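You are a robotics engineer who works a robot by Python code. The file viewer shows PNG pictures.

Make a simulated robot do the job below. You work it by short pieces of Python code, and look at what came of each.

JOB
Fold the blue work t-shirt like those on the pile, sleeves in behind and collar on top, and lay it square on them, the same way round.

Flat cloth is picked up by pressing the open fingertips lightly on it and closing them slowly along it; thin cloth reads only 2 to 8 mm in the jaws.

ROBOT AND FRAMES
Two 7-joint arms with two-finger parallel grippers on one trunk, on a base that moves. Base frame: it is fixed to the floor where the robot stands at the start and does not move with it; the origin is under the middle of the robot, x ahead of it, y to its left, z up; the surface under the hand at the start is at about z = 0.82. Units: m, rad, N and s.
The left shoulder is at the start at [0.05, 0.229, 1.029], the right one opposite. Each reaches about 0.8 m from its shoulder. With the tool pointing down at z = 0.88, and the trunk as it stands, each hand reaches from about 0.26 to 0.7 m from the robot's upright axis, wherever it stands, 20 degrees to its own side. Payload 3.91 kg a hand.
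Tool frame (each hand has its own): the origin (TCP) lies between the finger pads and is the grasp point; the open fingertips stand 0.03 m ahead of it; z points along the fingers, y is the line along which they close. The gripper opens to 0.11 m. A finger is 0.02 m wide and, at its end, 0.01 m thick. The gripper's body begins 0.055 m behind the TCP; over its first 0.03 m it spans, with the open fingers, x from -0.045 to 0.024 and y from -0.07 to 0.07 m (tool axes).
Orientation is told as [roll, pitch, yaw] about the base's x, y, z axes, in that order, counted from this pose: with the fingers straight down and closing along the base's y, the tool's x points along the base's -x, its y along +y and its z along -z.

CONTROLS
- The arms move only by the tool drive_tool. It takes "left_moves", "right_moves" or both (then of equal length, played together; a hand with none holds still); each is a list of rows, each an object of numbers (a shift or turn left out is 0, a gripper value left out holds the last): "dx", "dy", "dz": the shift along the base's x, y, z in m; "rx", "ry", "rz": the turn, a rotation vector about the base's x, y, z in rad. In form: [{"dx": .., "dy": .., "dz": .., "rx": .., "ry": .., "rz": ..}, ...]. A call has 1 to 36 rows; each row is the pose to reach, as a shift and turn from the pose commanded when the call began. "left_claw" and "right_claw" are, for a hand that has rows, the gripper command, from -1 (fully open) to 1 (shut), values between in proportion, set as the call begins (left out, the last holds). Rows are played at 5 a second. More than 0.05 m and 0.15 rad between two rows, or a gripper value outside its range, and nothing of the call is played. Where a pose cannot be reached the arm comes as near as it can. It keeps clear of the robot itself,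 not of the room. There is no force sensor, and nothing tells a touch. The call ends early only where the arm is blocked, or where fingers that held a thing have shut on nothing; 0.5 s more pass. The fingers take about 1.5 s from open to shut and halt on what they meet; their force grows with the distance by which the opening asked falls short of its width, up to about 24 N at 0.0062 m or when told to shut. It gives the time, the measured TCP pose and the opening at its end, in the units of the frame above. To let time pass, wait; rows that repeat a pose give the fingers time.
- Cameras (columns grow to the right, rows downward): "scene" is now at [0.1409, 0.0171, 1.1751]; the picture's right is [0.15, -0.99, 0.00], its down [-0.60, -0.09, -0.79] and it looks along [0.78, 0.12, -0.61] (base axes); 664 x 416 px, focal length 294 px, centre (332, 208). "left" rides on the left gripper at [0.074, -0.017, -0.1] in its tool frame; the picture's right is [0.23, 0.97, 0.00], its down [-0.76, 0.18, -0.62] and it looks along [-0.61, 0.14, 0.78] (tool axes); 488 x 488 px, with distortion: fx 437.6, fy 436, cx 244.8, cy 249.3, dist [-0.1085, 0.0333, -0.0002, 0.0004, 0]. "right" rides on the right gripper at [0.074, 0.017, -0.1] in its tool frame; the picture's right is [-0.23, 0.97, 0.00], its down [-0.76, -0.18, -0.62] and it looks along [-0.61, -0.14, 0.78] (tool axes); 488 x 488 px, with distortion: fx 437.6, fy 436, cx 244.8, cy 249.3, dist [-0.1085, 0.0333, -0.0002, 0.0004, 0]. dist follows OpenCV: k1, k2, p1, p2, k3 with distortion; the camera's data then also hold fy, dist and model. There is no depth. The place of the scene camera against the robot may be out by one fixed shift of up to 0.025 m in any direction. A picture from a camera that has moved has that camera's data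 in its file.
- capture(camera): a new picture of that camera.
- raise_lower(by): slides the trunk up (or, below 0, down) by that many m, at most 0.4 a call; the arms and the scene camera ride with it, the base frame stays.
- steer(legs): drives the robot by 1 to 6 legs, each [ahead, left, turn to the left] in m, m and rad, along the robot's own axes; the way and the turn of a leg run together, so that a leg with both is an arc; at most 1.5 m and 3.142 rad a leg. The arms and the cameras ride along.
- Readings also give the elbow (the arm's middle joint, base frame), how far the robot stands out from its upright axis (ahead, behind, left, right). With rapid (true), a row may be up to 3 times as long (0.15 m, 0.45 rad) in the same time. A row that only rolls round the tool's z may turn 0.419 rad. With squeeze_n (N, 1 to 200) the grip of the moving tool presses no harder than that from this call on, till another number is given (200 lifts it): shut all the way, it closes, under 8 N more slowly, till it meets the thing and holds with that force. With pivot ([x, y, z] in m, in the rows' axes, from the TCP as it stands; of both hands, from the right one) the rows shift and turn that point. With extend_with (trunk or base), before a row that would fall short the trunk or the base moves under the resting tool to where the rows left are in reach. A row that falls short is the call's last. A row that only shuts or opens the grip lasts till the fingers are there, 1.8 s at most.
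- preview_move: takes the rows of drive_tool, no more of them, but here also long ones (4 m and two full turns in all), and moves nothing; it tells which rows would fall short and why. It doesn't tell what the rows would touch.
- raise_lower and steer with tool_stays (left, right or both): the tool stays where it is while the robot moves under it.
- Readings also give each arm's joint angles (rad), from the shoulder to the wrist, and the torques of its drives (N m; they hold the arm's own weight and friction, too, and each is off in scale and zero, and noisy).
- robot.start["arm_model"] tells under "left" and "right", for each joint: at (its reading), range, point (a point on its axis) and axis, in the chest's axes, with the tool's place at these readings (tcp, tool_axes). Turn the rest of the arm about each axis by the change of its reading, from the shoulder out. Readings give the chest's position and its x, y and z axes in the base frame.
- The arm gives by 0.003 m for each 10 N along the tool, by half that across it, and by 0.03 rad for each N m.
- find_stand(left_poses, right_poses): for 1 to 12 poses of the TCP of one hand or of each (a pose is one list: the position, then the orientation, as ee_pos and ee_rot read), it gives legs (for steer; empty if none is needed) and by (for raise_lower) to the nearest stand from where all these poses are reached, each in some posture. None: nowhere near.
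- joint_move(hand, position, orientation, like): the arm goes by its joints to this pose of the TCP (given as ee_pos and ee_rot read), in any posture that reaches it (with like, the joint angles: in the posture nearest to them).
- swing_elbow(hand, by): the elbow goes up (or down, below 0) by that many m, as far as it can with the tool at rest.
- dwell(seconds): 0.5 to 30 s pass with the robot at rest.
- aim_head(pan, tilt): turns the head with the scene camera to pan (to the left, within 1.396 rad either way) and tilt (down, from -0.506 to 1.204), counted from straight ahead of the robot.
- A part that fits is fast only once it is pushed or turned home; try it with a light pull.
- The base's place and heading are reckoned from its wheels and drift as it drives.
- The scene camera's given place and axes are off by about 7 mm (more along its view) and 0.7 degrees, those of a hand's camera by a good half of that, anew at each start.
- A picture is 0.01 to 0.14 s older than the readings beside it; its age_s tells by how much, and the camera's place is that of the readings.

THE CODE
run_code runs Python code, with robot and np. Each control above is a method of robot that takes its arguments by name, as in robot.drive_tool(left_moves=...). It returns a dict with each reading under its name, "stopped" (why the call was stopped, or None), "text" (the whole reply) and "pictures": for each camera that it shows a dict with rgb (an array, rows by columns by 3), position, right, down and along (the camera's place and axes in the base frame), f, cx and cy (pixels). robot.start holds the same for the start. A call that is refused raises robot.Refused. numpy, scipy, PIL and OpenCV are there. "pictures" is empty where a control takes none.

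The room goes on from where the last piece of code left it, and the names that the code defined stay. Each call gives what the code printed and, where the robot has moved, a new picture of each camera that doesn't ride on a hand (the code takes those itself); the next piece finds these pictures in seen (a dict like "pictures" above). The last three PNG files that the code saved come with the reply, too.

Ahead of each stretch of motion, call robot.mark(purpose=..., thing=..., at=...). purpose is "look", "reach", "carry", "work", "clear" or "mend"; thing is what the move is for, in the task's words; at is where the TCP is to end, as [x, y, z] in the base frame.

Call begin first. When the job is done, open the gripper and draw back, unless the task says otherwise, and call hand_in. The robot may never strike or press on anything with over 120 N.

Request:
begin()

```text
The code runs in /workdir/runs/start0.
clock: 0.0
left_ee_pos: [0.4939, 0.19, 1.0795]
left_ee_rot: [-0.002, 0.002, 0.007]
left_opening: 0.11
left_joint angles: [2.347, 0.511, -2.046, 1.318, -0.922, 1.703, -2.449]
left_joint torques: [13.51, -0.45, 5.4, -5.47, 0.07, 0.18, 0.12]
left_elbow: [0.256, 0.365, 1.218]
right_ee_pos: [0.5334, -0.2743, 1.113]
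right_ee_rot: [0.005, -0.005, -0.002]
right_opening: 0.11
right_joint angles: [2.32, 0.513, -2.087, 0.983, -0.981, 1.838, -2.758]
right_joint torques: [13.99, -3.14, 3.88, -2.85, -0.07, 0.07, -0.05]
right_elbow: [0.261, -0.3661, 1.211]
trunk travel left (down, up): [-0.249, 0.254]
robot x, y, heading: [0.0019, -0.0032, 0.003]
stands out: [0.58, 0.3, 0.44, 0.44]
chest position: [0.0, -0.0001, 1.029]
chest axes: [[1.0, 0.0, 0.0], [0.0, 1.0, 0.0], [0.0, 0.0, 1.0]]
head pan, tilt: [0.152, 0.654]
at 0 s; pictures: scene
```

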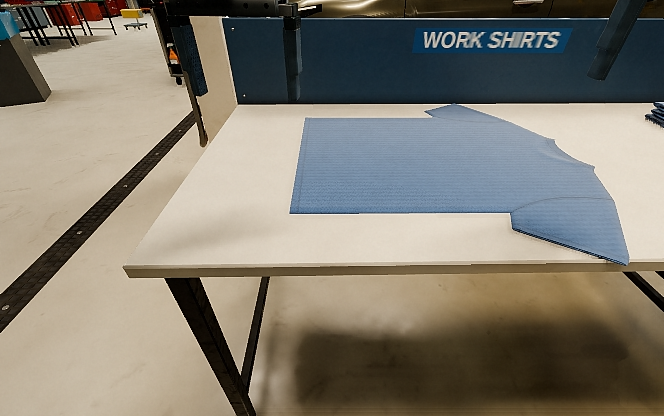

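```python
import json
from PIL import Image
s=robot.start
for k,v in s.items():
    if k=='pictures':
        for c,p in v.items(): print(c,{kk:vv for kk,vv in p.items() if kk!='rgb'})
    elif k!='text': print(k,v)
def save(p,name,sc=1):
    im=Image.fromarray(np.asarray(p['rgb']).astype(np.uint8))
    if sc!=1: im=im.resize((int(im.width*sc),int(im.height*sc)),Image.LANCZOS)
    im.save(name)
save(s['pictures']['scene'],'s0.png',2)
L0=robot.capture(camera='left'); R0=robot.capture(camera='right')
print({k:v for k,v in L0['pictures']['left'].items() if k!='rgb'})
save(L0['pictures']['left'],'l0.png',1.5);save(R0['pictures']['right'],'r0.png',1.5)
```

```text
stopped None
clock 0.0
left_ee_pos [0.4939, 0.19, 1.0795]
left_ee_rot [-0.002, 0.002, 0.007]
left_opening 0.11
left_joint angles [2.347, 0.511, -2.046, 1.318, -0.922, 1.703, -2.449]
left_joint torques [13.51, -0.45, 5.4, -5.47, 0.07, 0.18, 0.12]
left_elbow [0.256, 0.365, 1.218]
right_ee_pos [0.5334, -0.2743, 1.113]
right_ee_rot [0.005, -0.005, -0.002]
right_opening 0.11
right_joint angles [2.32, 0.513, -2.087, 0.983, -0.981, 1.838, -2.758]
right_joint torques [13.99, -3.14, 3.88, -2.85, -0.07, 0.07, -0.05]
right_elbow [0.261, -0.3661, 1.211]
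trunk travel left (down, up) [-0.249, 0.254]
robot x, y, heading [0.0019, -0.0032, 0.003]
stands out [0.58, 0.3, 0.44, 0.44]
chest position [0.0, -0.0001, 1.029]
chest axes [[1.0, 0.0, 0.0], [0.0, 1.0, 0.0], [0.0, 0.0, 1.0]]
head pan, tilt [0.152, 0.654]
scene {'position': array([0.1409, 0.0171, 1.1751]), 'right': array([ 0.1517, -0.9884,  0.    ]), 'down': array([-0.602 , -0.0924, -0.7931]), 'along': array([ 0.784 ,  0.1203, -0.609 ]), 'f': 293.9, 'cx': 332.0, 'cy': 208.0, 'age_s': 0.017}
right {'position': array([ 0.4603, -0.2583,  1.2133]), 'right': array([0.2285, 0.9735, 0.0073]), 'down': array([ 0.7578, -0.1827,  0.6264]), 'along': array([ 0.6111, -0.1376, -0.7795]), 'f': 437.6, 'cx': 244.8, 'cy': 249.3, 'fy': 436.0, 'dist': array([-0.1085,  0.0333, -0.0002,  0.0004,  0.    ]), 'model': 'radial', 'age_s': 0.023}
left {'position': array([0.4198, 0.1717, 1.1801]), 'right': array([-0.2341,  0.9722, -0.0011]), 'down': array([0.7609, 0.1839, 0.6223]), 'along': array([ 0.6051,  0.1448, -0.7828]), 'f': 437.6, 'cx': 244.8, 'cy': 249.3, 'fy': 436.0, 'dist': array([-0.1085,  0.0333, -0.0002,  0.0004,  0.    ]), 'model': 'radial', 'age_s': 0.02}
arm_model {'left': {'at': [2.34712, 0.51138, -2.04587, 1.3172, -0.92188, 1.70431, -2.4487], 'range': [[-1.15192, 2.96706], [-0.40143, 2.56563], [-2.56563, 2.56563], [0.03491, 2.51327], [-2.86234, 2.86234], [-2.00713, 2.00713], [-3.00197, 3.00197]], 'point': [[0.05, 0.1646, 0.0], [0.05, 0.229, 0.0], [0.1079, 0.2745, 0.0568], [0.2555, 0.3652, 0.189], [0.338, 0.3183, 0.2136], [0.4945, 0.1902, 0.2407], [0.4944, 0.1901, 0.1857]], 'axis': [[0.0, -1.0, 0.0], [-0.7006, 0.0, 0.7135], [-0.6223, -0.4894, -0.611], [0.4633, 0.3989, -0.7914], [-0.7669, 0.6279, -0.1325], [0.6337, 0.7735, -0.0027], [0.0021, 0.0017, 1.0]], 'slides': [False, False, False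, False, False, False, False], 'tcp': [0.4941, 0.1899, 0.0507], 'tool_axes': [[-1.0, -0.0066, 0.0021], [-0.0066, 1.0, -0.0017], [-0.0021, -0.0017, -1.0]]}, 'right': {'at': [2.31972, 0.51365, -2.08741, 0.98245, -0.98088, 1.83783, -2.75849], 'range': [[-1.15192, 2.96706], [-0.40143, 2.56563], [-2.56563, 2.56563], [0.03491, 2.51327], [-2.86234, 2.86234], [-2.00713, 2.00713], [-3.00197, 3.00197]], 'point': [[0.05, -0.1646, 0.0], [0.05, -0.229, 0.0], [0.1093, -0.2747, 0.0552], [0.2607, -0.3662, 0.1824], [0.35, -0.3484, 0.219], [0.5323, -0.2755, 0.2741], [0.5326, -0.2752, 0.2191]], 'axis': [[0.0, -1.0, 0.0], [0.6809, 0.0, -0.7324], [0.6379, -0.4913, 0.5931], [-0.4144, 0.4302, 0.802], [0.894, 0.3574, 0.2702], [-0.3721, 0.9282, 0.0035], [0.0047, 0.0057, -1.0]], 'slides': [False, False, False, False, False, False, False], 'tcp': [0.5332, -0.2744, 0.0841], 'tool_axes': [[-1.0, 0.0019, -0.0047], [0.0018, 1.0, 0.0057], [0.0047, 0.0057, -1.0]]}}
{'position': array([0.4198, 0.1717, 1.1801]), 'right': array([-0.2341,  0.9722, -0.0011]), 'down': array([0.7609, 0.1839, 0.6223]), 'along': array([ 0.6051,  0.1448, -0.7828]), 'f': 437.6, 'cx': 244.8, 'cy': 249.3, 'fy': 436.0, 'dist': array([-0.1085,  0.0333, -0.0002,  0.0004,  0.    ]), 'model': 'radial', 'age_s': 0.02}
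at 0 s; pictures: s0.png, l0.png, r0.png
```

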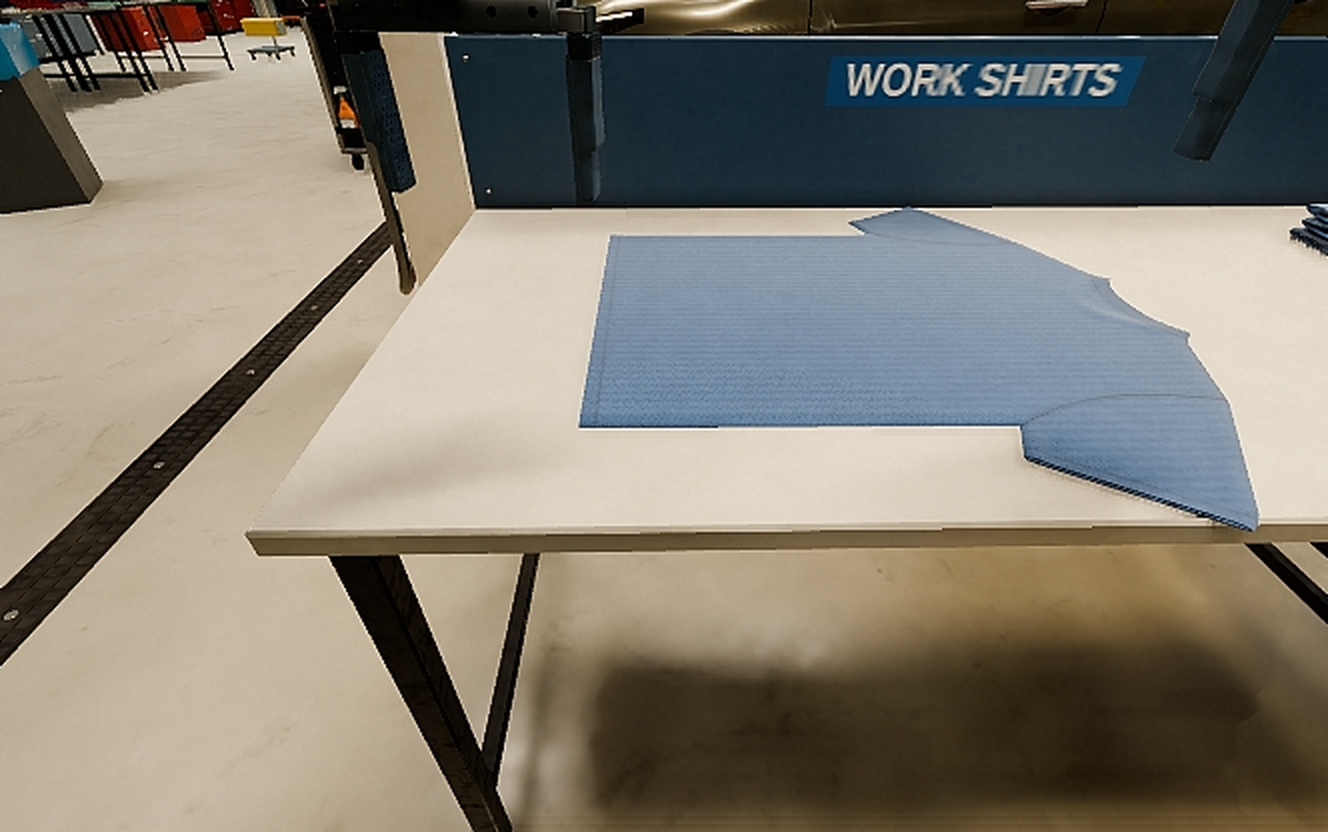

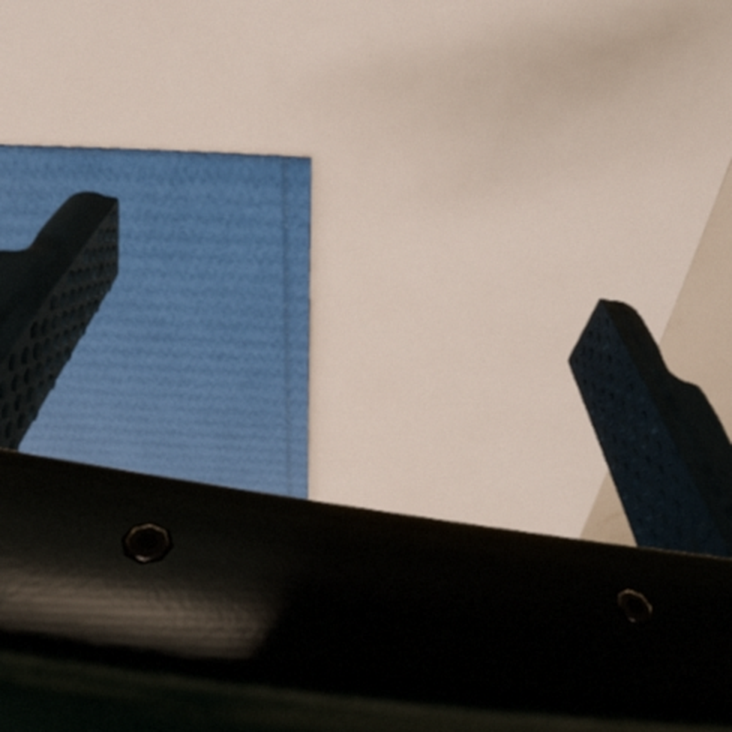

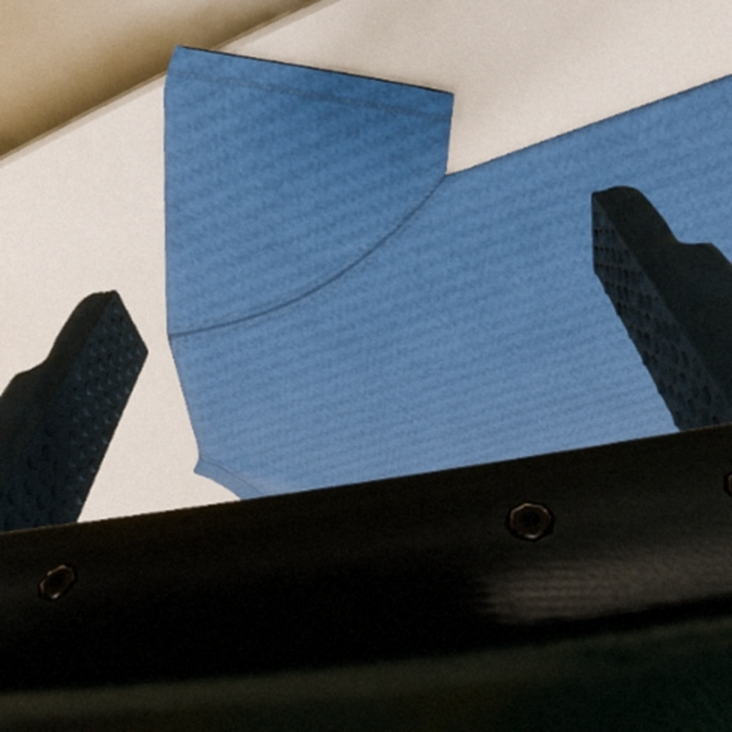

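```python
S0=s['pictures']['scene']
robot.mark(purpose='look',thing='pile of shirts',at=[0.5334,-0.2743,1.113])
r=robot.aim_head(pan=-0.6,tilt=0.6)
print(r['text'])
S1=robot.capture(camera='scene')['pictures']['scene']
save(S1,'s1.png',2)
print({k:v for k,v in S1.items() if k!='rgb'})
```

```text
clock: 1.5
left_ee_pos: [0.4939, 0.19, 1.0795]
left_ee_rot: [-0.002, 0.002, 0.007]
left_opening: 0.11
left_joint angles: [2.347, 0.511, -2.046, 1.318, -0.922, 1.703, -2.449]
left_joint torques: [13.36, -0.7, 5.05, -5.11, 0.1, 0.2, 0.11]
left_elbow: [0.256, 0.365, 1.218]
right_ee_pos: [0.5333, -0.2743, 1.113]
right_ee_rot: [0.005, -0.005, -0.002]
right_opening: 0.11
right_joint angles: [2.32, 0.513, -2.087, 0.983, -0.981, 1.838, -2.758]
right_joint torques: [14.04, -3.0, 3.94, -2.79, -0.05, 0.11, -0.08]
right_elbow: [0.261, -0.3661, 1.211]
trunk travel left (down, up): [-0.249, 0.254]
robot x, y, heading: [0.0019, -0.0032, 0.003]
stands out: [0.58, 0.3, 0.44, 0.44]
chest position: [0.0, -0.0001, 1.029]
chest axes: [[1.0, 0.0, 0.0], [0.0, 1.0, 0.0], [0.0, 0.0, 1.0]]
head pan, tilt: [-0.6, 0.599]
{'position': array([ 0.1248, -0.0655,  1.1815]), 'right': array([-0.5652, -0.8249,  0.    ]), 'down': array([-0.4654,  0.3189, -0.8257]), 'along': array([ 0.6811, -0.4667, -0.5641]), 'f': 293.9, 'cx': 332.0, 'cy': 208.0, 'age_s': 0.049}
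at 2 s; pictures: scene, s1.png
```

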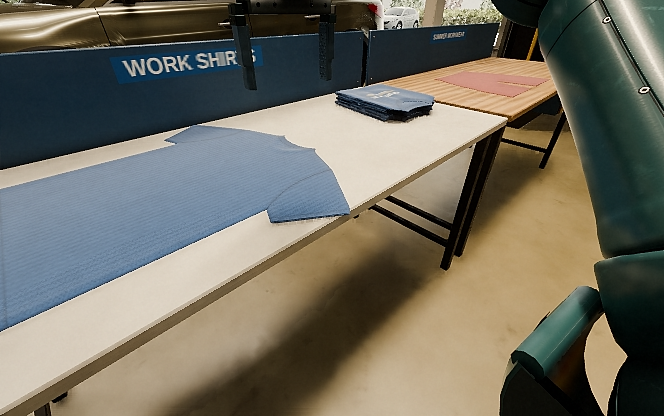

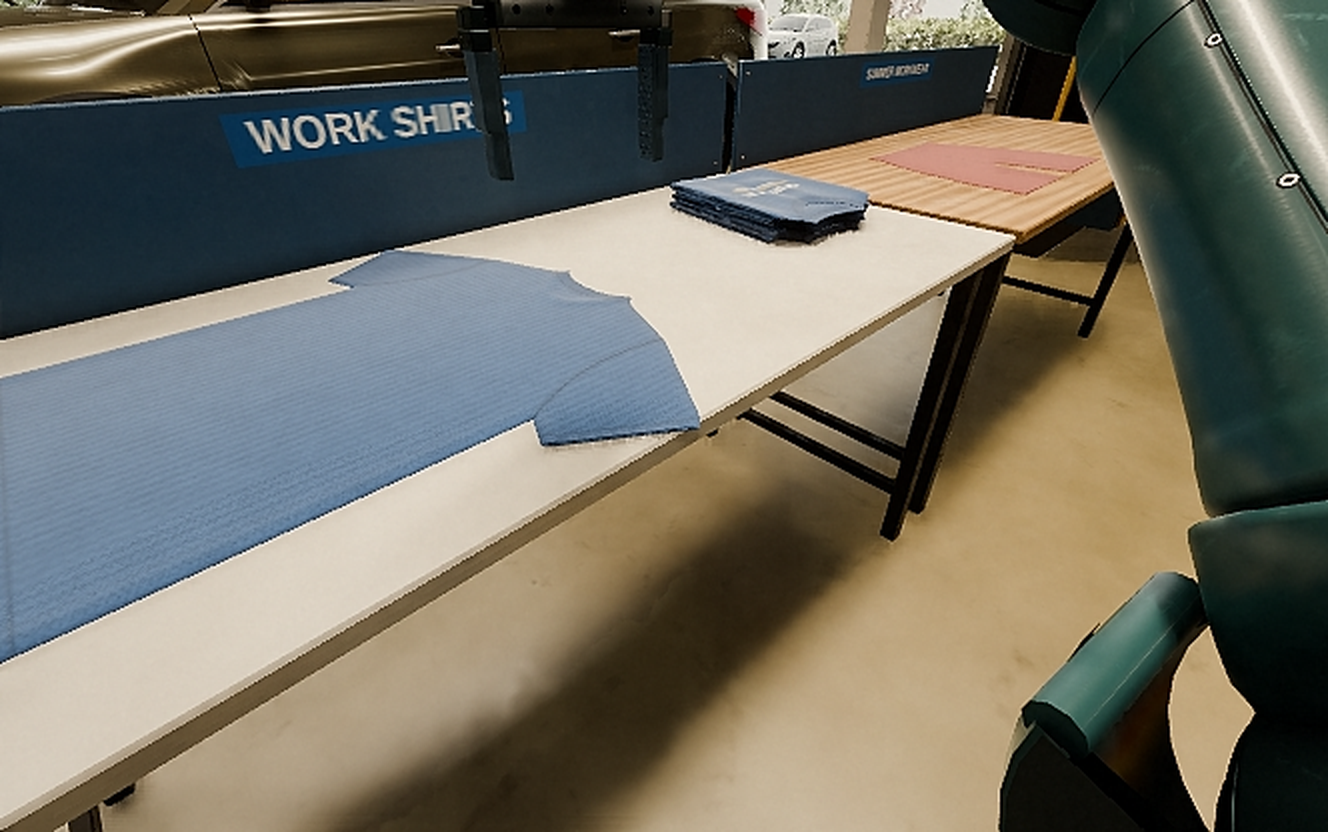

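```python
import cv2
def ray(p,u,v):
    if 'dist' in p and p.get('dist') is not None:
        K=np.array([[p['f'],0,p['cx']],[0,p.get('fy',p['f']),p['cy']],[0,0,1.]])
        xy=cv2.undistortPoints(np.array([[[u,v]]],float),K,np.array(p['dist'],float))[0,0]
    else: xy=((u-p['cx'])/p['f'],(v-p['cy'])/p['f'])
    return np.array(p['along'])+xy[0]*np.array(p['right'])+xy[1]*np.array(p['down'])
def hit(p,u,v,z=0.82):
    d=ray(p,u,v); o=np.array(p['position']); return o+d*(z-o[2])/d[2]
def proj(p,P):
    P=np.asarray(P,float); d=P-np.array(p['position'])
    zz=d@np.array(p['along']); x=d@np.array(p['right'])/zz; y=d@np.array(p['down'])/zz
    if 'dist' in p and p.get('dist') is not None:
        k1,k2,p1,p2,k3=p['dist']; r2=x*x+y*y; c=1+k1*r2+k2*r2*r2
        x,y=x*c+2*p1*x*y+p2*(r2+2*x*x), y*c+p1*(r2+2*y*y)+2*p2*x*y
    u=p['cx']+p['f']*x; v=p['cy']+p.get('fy',p['f'])*y
    u=np.where(zz>0.01,u,-1e4)
    return np.stack([u,v],-1)
def top(p,xr,yr,z=0.82,res=0.001,grid=0.05):
    # picture: up=+x, left=+y
    xs=np.arange(xr[1],xr[0],-res); ys=np.arange(yr[1],yr[0],-res)
    X,Y=np.meshgrid(xs,ys,indexing='ij')
    uv=proj(p,np.stack([X,Y,np.full_like(X,z)],-1)).astype(np.float32)
    im=cv2.remap(np.asarray(p['rgb']).astype(np.uint8),uv[...,0],uv[...,1],cv2.INTER_CUBIC)
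    im=np.ascontiguousarray(im)
    if grid:
        ov=im.copy()
        for x in np.arange(np.ceil(xr[0]/grid)*grid,xr[1],grid):
            r=int(round((xr[1]-x)/res)); cv2.line(ov,(0,r),(im.shape[1],r),(255,255,0),1)
        for y in np.arange(np.ceil(yr[0]/grid)*grid,yr[1],grid):
            c=int(round((yr[1]-y)/res)); cv2.line(ov,(c,0),(c,im.shape[0]),(255,255,0),1)
        im=cv2.addWeighted(ov,0.3,im,0.7,0)
        for x in np.arange(np.ceil(xr[0]/grid)*grid,xr[1],grid):
            r=int(round((xr[1]-x)/res)); cv2.putText(im,'%.2f'%x,(2,r-2),0,0.4,(255,0,0),1)
        for y in np.arange(np.ceil(yr[0]/grid)*grid,yr[1],grid):
            c=int(round((yr[1]-y)/res)); cv2.putText(im,'%.2f'%y,(c-16,12),0,0.4,(255,0,0),1)
    return im
def sv(im,n): Image.fromarray(im).save(n)
def crop(p,box,sc,name):
    im=Image.fromarray(np.asarray(p['rgb']).astype(np.uint8)).crop(box); im.resize((im.width*sc,im.height*sc),Image.LANCZOS).save(name)
sv(top(S0,(0.25,1.2),(-0.6,0.6)),'t0.png')
sv(top(S1,(0.2,1.1),(-1.3,0.0),z=0.82),'t1.png')
crop(S1,(320,70,450,135),9,'c.png')
```

```text
at 2 s; pictures: t0.png, t1.png, c.png
```

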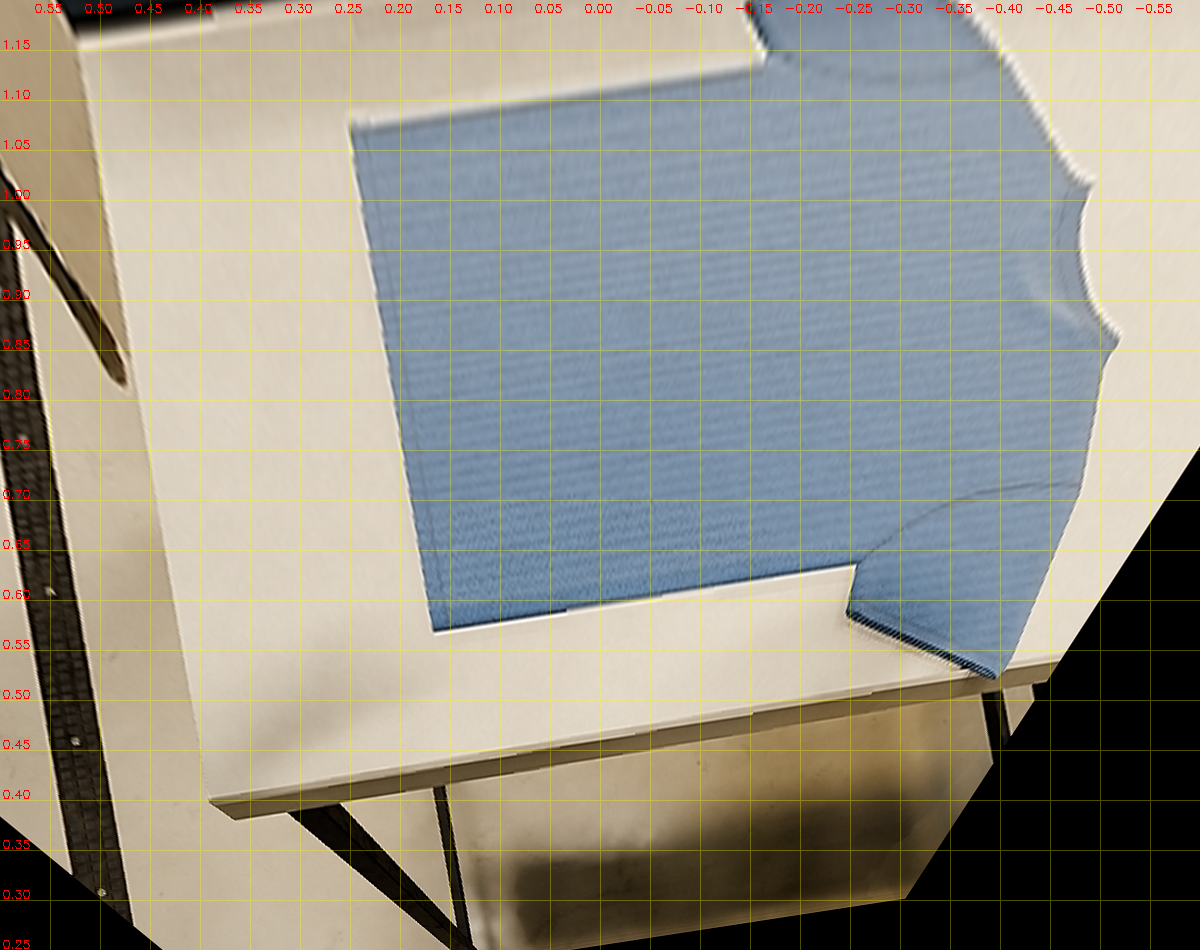

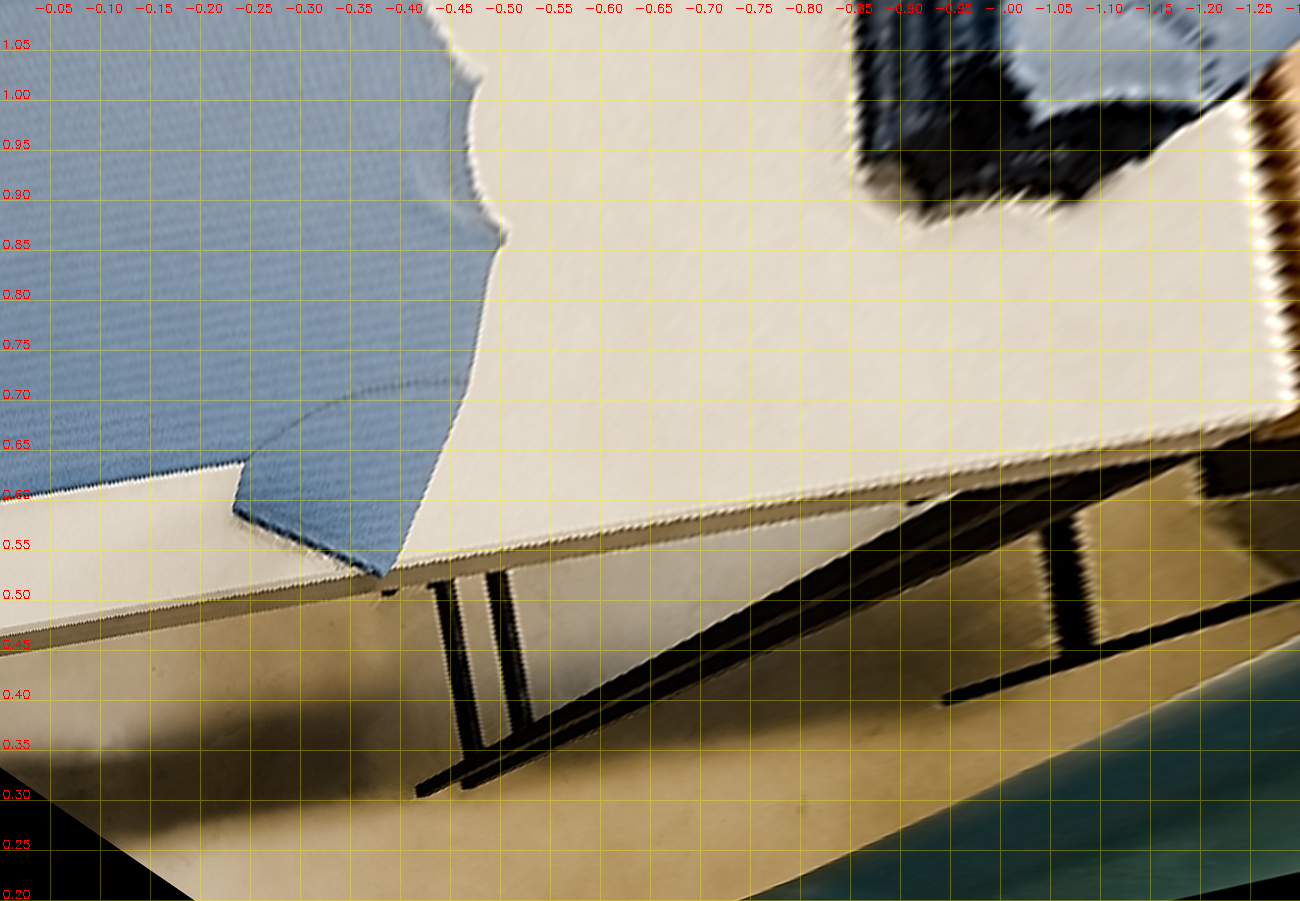

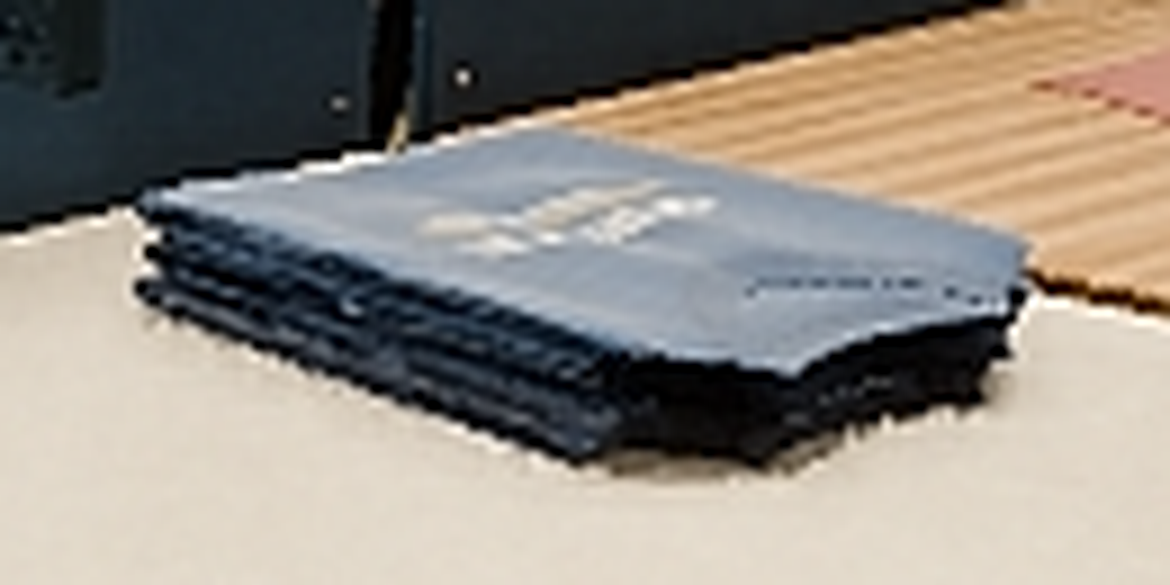

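```python
np.set_printoptions(precision=4,suppress=True)
PL=L0['pictures']['left']; PR=R0['pictures']['right']
def tri(obs):
    A=np.zeros((3,3));b=np.zeros(3)
    for p,u,v in obs:
        d=ray(p,u,v);d/=np.linalg.norm(d);M=np.eye(3)-np.outer(d,d);A+=M;b+=M@np.array(p['position'])
    X=np.linalg.solve(A,b)
    return X,[ (proj(p,X)-[u,v]).round(1) for p,u,v in obs]
print('hem near',tri([(S0,290,213.3),(PL,311/1.5,157/1.5)]))
print('armpit near',tri([(S0,511,213),(PR,446/1.5,176/1.5),(S1,267,209.5)]))
print('sleeve low',tri([(S0,512.5,228.5),(PR,453/1.5,93/1.5),(S1,270,222)]))
print('sleeve tip',tri([(S0,628,264.5),(PR,178/1.5,46/1.5),(S1,349.5,214)]))
print('shoulder',tri([(S0,614,201),(PR,168/1.5,335/1.5),(S1,332,170)]))
print('neck',tri([(S0,594.5,166.5),(PR,194/1.5,472/1.5),(S1,315,149)]))
for n,(u,v) in dict(lf=(335,102.8),ln=(384.4,121.3),c1=(405,121.7),c2=(429.4,114.4)).items(): print(n,hit(S1,u,v))
for z in (0.86,0.87,0.88):
    print(z,[hit(S1,u,v,z)[:2] for u,v in [(335,92.2),(380.6,83.9),(434.4,97.2),(432.2,103.9),(408.3,111.7),(388.9,108.9)]])
sv(top(S1,(0.75,1.4),(-1.3,-0.7),z=0.87,res=0.0007),'t1.png')
sv(top(S0,(0.35,1.35),(-0.6,0.6)),'t0.png')
```

```text
hem near (array([0.5535, 0.166 , 0.8297]), [array([-3.,  1.]), array([-7.,  2.])])
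armpit near (array([ 0.6185, -0.2439,  0.8328]), [array([-2.9, -0.7]), array([-0.1, -1.5]), array([ 2.1, -0.9])])
sleeve low (array([ 0.5707, -0.2309,  0.8348]), [array([-3.2, -1. ]), array([ 1.5, -1.1]), array([ 3.1, -0.7])])
sleeve tip (array([ 0.5086, -0.3747,  0.8342]), [array([-5.8, -0.7]), array([-3.8, -2.8]), array([ 1.1, -1.4])])
shoulder (array([ 0.6875, -0.4551,  0.8346]), [array([-3.1, -0.8]), array([-0.9, -1.3]), array([ 1.3, -0.5])])
neck (array([ 0.8241, -0.489 ,  0.8371]), [array([-1.7, -0.1]), array([ 1.3, -0.6]), array([ 1.5, -0.6])])
lf [ 1.2581 -0.8587  0.82  ]
ln [ 0.9342 -0.8638  0.82  ]
c1 [ 0.8861 -0.9256  0.82  ]
c2 [ 0.8955 -1.0759  0.82  ]
0.86 [array([ 1.2811, -0.8744]), array([ 1.295 , -1.1664]), array([ 0.9636, -1.1774]), array([ 0.898 , -1.0844]), array([ 0.8771, -0.9256]), array([ 0.9448, -0.8914])]
0.87 [array([ 1.2451, -0.8493]), array([ 1.2586, -1.1322]), array([ 0.9376, -1.1428]), array([ 0.8739, -1.0527]), array([ 0.8537, -0.8989]), array([ 0.9192, -0.8658])]
0.88 [array([ 1.2091, -0.8241]), array([ 1.2222, -1.0979]), array([ 0.9115, -1.1082]), array([ 0.8499, -1.021 ]), array([ 0.8303, -0.8721]), array([ 0.8937, -0.8401])]
at 2 s; pictures: t1.png, t0.png
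```

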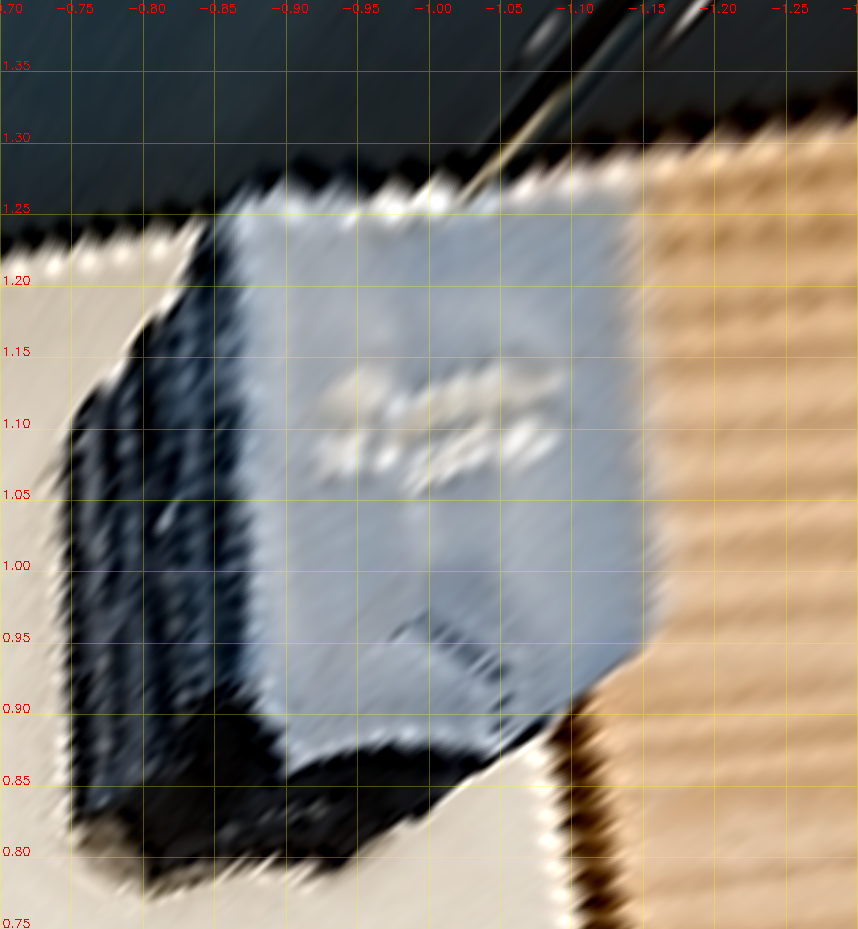

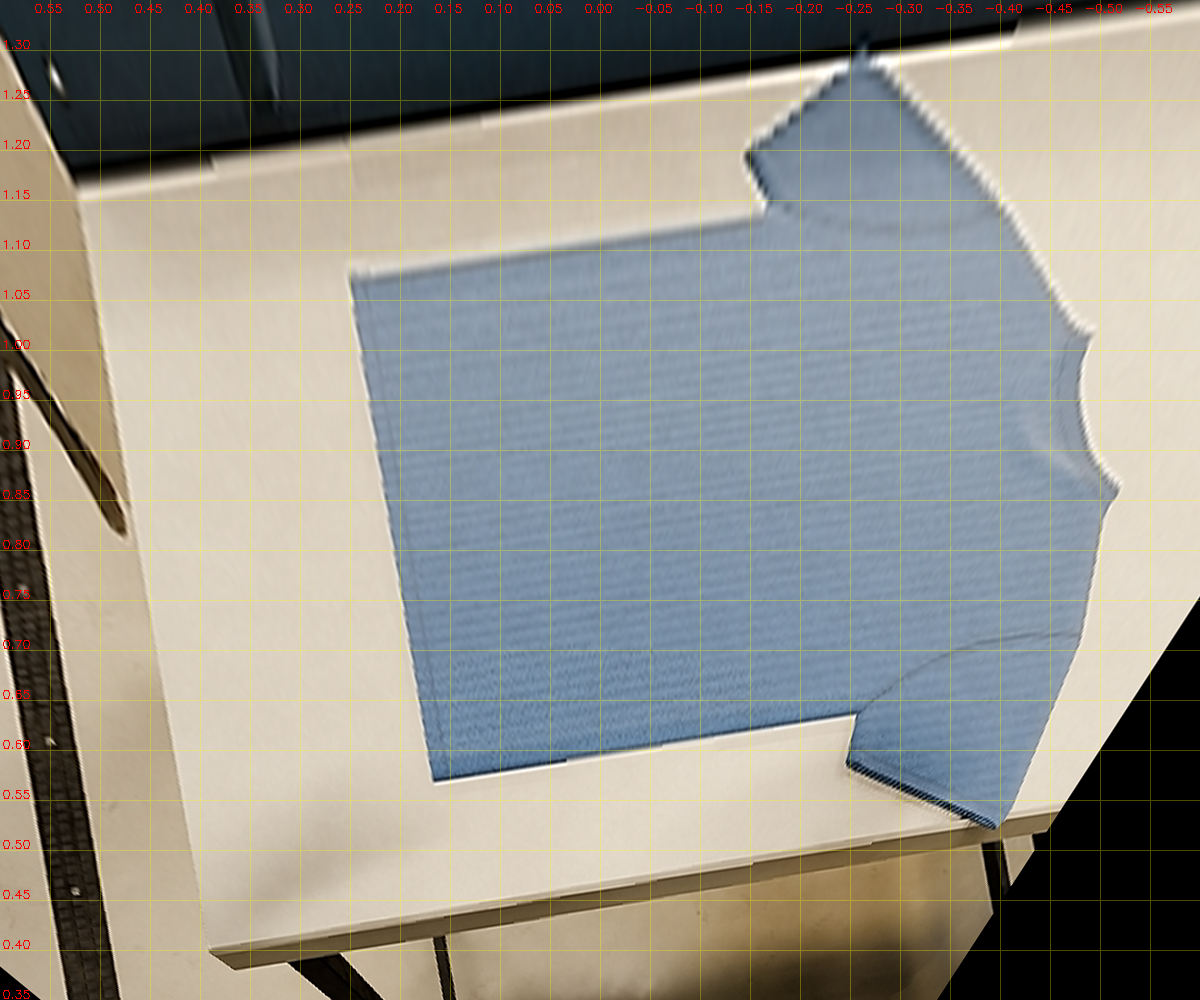

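```python
robot.mark(purpose='look',thing='room between the robot and the table',at=[0.5334,-0.2743,1.113])
r=robot.aim_head(pan=0.0,tilt=1.2)
S2=robot.capture(camera='scene')['pictures']['scene']
save(S2,'s2.png',2)
print({k:v for k,v in S2.items() if k!='rgb'})
for P in ([[0.6,0.1,0.85,0,0,0.16]],[[1.05,0.2,0.85,0,0,0.16]],[[1.05,0.2,0.85,0,-0.7,0.16]]):
    try: print(robot.find_stand(left_poses=P))
    except Exception as e: print(e)
```

```text
{'position': array([0.0973, 0.0001, 1.1247]), 'right': array([ 0.0015, -1.    ,  0.    ]), 'down': array([-0.9317, -0.0014, -0.3633]), 'along': array([ 0.3633,  0.0006, -0.9317]), 'f': 293.9, 'cx': 332.0, 'cy': 208.0, 'age_s': 0.049}
{'stopped': None, 'text': 'legs: [[0.075, -0.075, 0.0]]\nby: 0.0', 'legs': [[0.075, -0.075, 0.0]], 'by': 0.0, 'pictures': {}}
{'stopped': None, 'text': 'legs: [[0.75, 0.75, 0.0], [0.0, 0.0, -1.571]]\nby: 0.0', 'legs': [[0.75, 0.75, 0.0], [0.0, 0.0, -1.571]], 'by': 0.0, 'pictures': {}}
{'stopped': None, 'text': 'legs: [[0.225, 0.075, 0.0], [0.0, 0.0, -1.047]]\nby: 0.0', 'legs': [[0.225, 0.075, 0.0], [0.0, 0.0, -1.047]], 'by': 0.0, 'pictures': {}}
at 3 s; pictures: scene, s2.png
```

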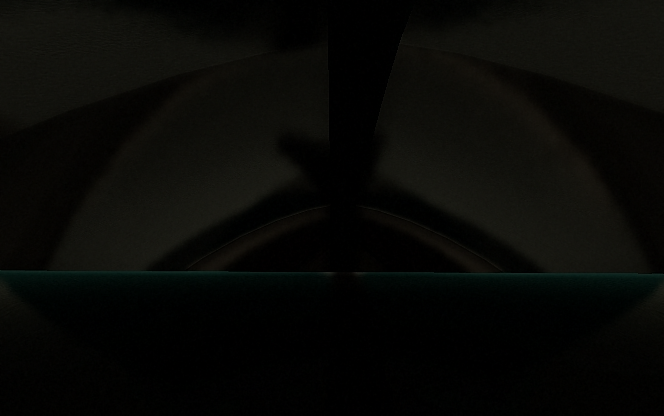

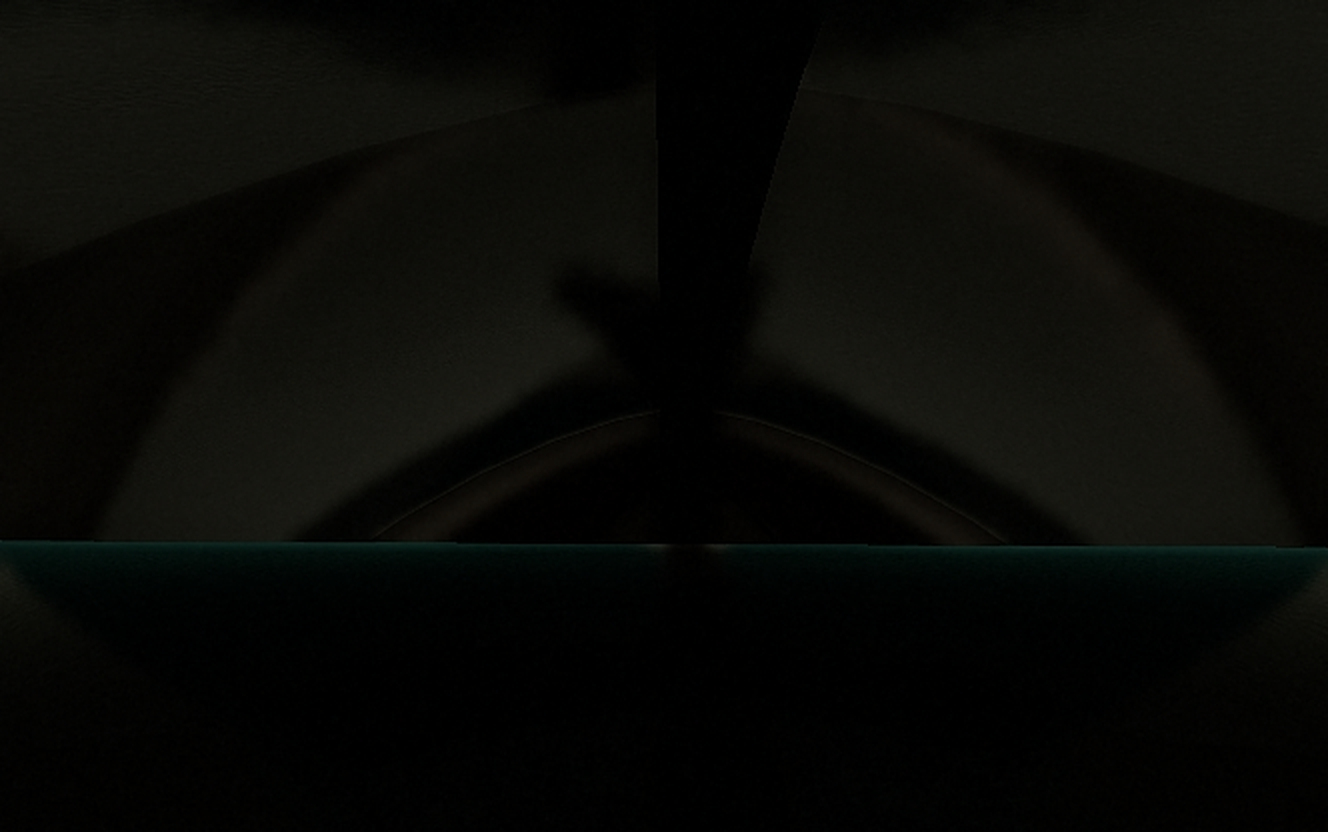

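```python
TH=0.16
eu=np.array([np.cos(TH),np.sin(TH),0]); ev=np.array([-np.sin(TH),np.cos(TH),0])
O=np.array([0.455,0.0,0]) # point on the table's front edge
def W(u,v,z): return O+u*eu+v*ev+np.array([0,0,z])
def UV(P): d=np.array([P[0],P[1],0])-O; return np.array([d@eu,d@ev])
for n,P in dict(hemN=(0.5535,0.166),armpit=(0.6185,-0.2439),tip=(0.5086,-0.3747),sh=(0.6875,-0.4551),neck=(0.824,-0.489)).items(): print(n,UV(P))
import time
for u in (0.3,0.4,0.45,0.5,0.55,0.6,0.65):
  for pit in (0,-0.7):
    t=time.time()
    r=robot.find_stand(left_poses=[list(W(u,0.08,0.86))+[0,pit,TH]],right_poses=[list(W(u,-0.40,0.86))+[0,pit,TH]])
    lg=r.get('legs')
    print(u,pit,r['text'].replace('\n',' '), UV(lg[0]) if lg else None, round(time.time()-t,1))
```

```text
hemN [0.1237 0.1482]
armpit [ 0.1226 -0.2668]
tip [-0.0068 -0.3785]
sh [ 0.157  -0.4863]
neck [ 0.2864 -0.5415]
0.3 0 legs: [[0.3, 0.0, 0.0]] by: 0.0 [-0.153   0.0247] 0.2
0.3 -0.7 legs: [[0.225, 0.0, 0.0]] by: 0.0 [-0.2271  0.0366] 0.2
0.4 0 legs: [[0.3, -0.075, 0.0]] by: 0.0 [-0.165  -0.0493] 0.2
0.4 -0.7 legs: [[0.3, 0.0, 0.0]] by: 0.0 [-0.153   0.0247] 0.2
0.45 0 legs: None by: None None 0.2
0.45 -0.7 legs: [[0.3, -0.075, 0.0]] by: 0.0 [-0.165  -0.0493] 0.2
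0.5 0 legs: None by: None None 0.2
0.5 -0.7 legs: [[0.3, -0.075, 0.0], [0.0, 0.0, 0.262]] by: 0.0 [-0.165  -0.0493] 0.2
0.55 0 legs: None by: None None 0.2
0.55 -0.7 legs: [[0.3, -0.075, 0.0], [0.0, 0.0, 0.262]] by: 0.0 [-0.165  -0.0493] 0.2
0.6 0 legs: None by: None None 0.2
0.6 -0.7 legs: None by: None None 0.2
0.65 0 legs: None by: None None 0.1
0.65 -0.7 legs: None by: None None 0.2
at 3 s; pictures: scene
```

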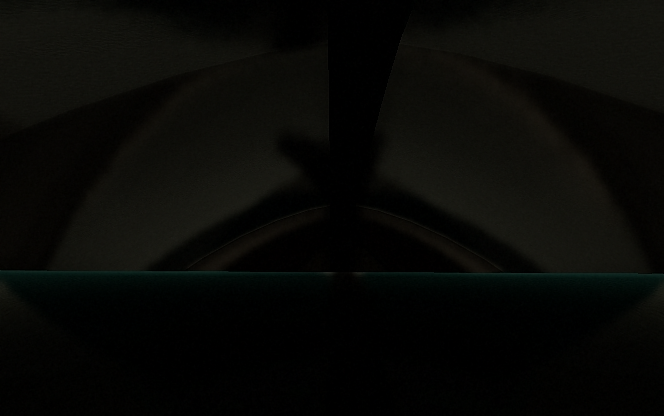

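```python
from scipy.spatial.transform import Rotation as Rot
R0m=np.array([[-1,0,0],[0,1,0],[0,0,-1.]])
def toolR(rpy): return Rot.from_euler('xyz',rpy).as_matrix()@R0m
def tipbox(pos,rpy,op):
    Rm=toolR(rpy); out=[]
    for sg in (1,-1):
        out.append([np.array(pos)+Rm@np.array([x,sg*y,0.03]) for x,y in [(-.01,op/2),(.01,op/2),(.01,op/2+.01),(-.01,op/2+.01)]])
    return np.array(out)
def zoomtips(p,pts,sc=8,w=30):
    c=proj(p,pts.mean(0)); x0,y0=int(c[0]-w),int(c[1]-w)
    im=Image.fromarray(np.asarray(p['rgb']).astype(np.uint8)).crop((x0,y0,x0+2*w,y0+2*w)).resize((2*w*sc,2*w*sc),Image.BICUBIC)
    im=(255*(np.array(im)/255.)**0.55).astype(np.uint8)
    q=((proj(p,pts)+0.5-[x0,y0])*sc).astype(np.int32)
    cv2.polylines(im,[q],True,(255,0,0),1); cv2.putText(im,'%d,%d'%(x0,y0),(3,14),0,0.5,(255,255,0),1)
    return im
tl=tipbox(s['left_ee_pos'],s['left_ee_rot'],0.11); tr=tipbox(s['right_ee_pos'],s['right_ee_rot'],0.11)
ims=[zoomtips(S0,tl[0]),zoomtips(S0,tl[1]),zoomtips(S0,tr[0]),zoomtips(S1,tr[0]),zoomtips(S1,tr[1])]
ims.append(np.zeros_like(ims[0]))
sv(np.vstack([np.hstack(ims[:3]),np.hstack(ims[3:])]),'c.png')
ims=[zoomtips(PL,tl[0],4,60),zoomtips(PL,tl[1],4,60),zoomtips(PR,tr[0],4,60),zoomtips(PR,tr[1],4,60)]
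sv(np.vstack([np.hstack(ims[:2]),np.hstack(ims[2:])]),'d.png')
```

```text
at 3 s; pictures: c.png, d.png
```

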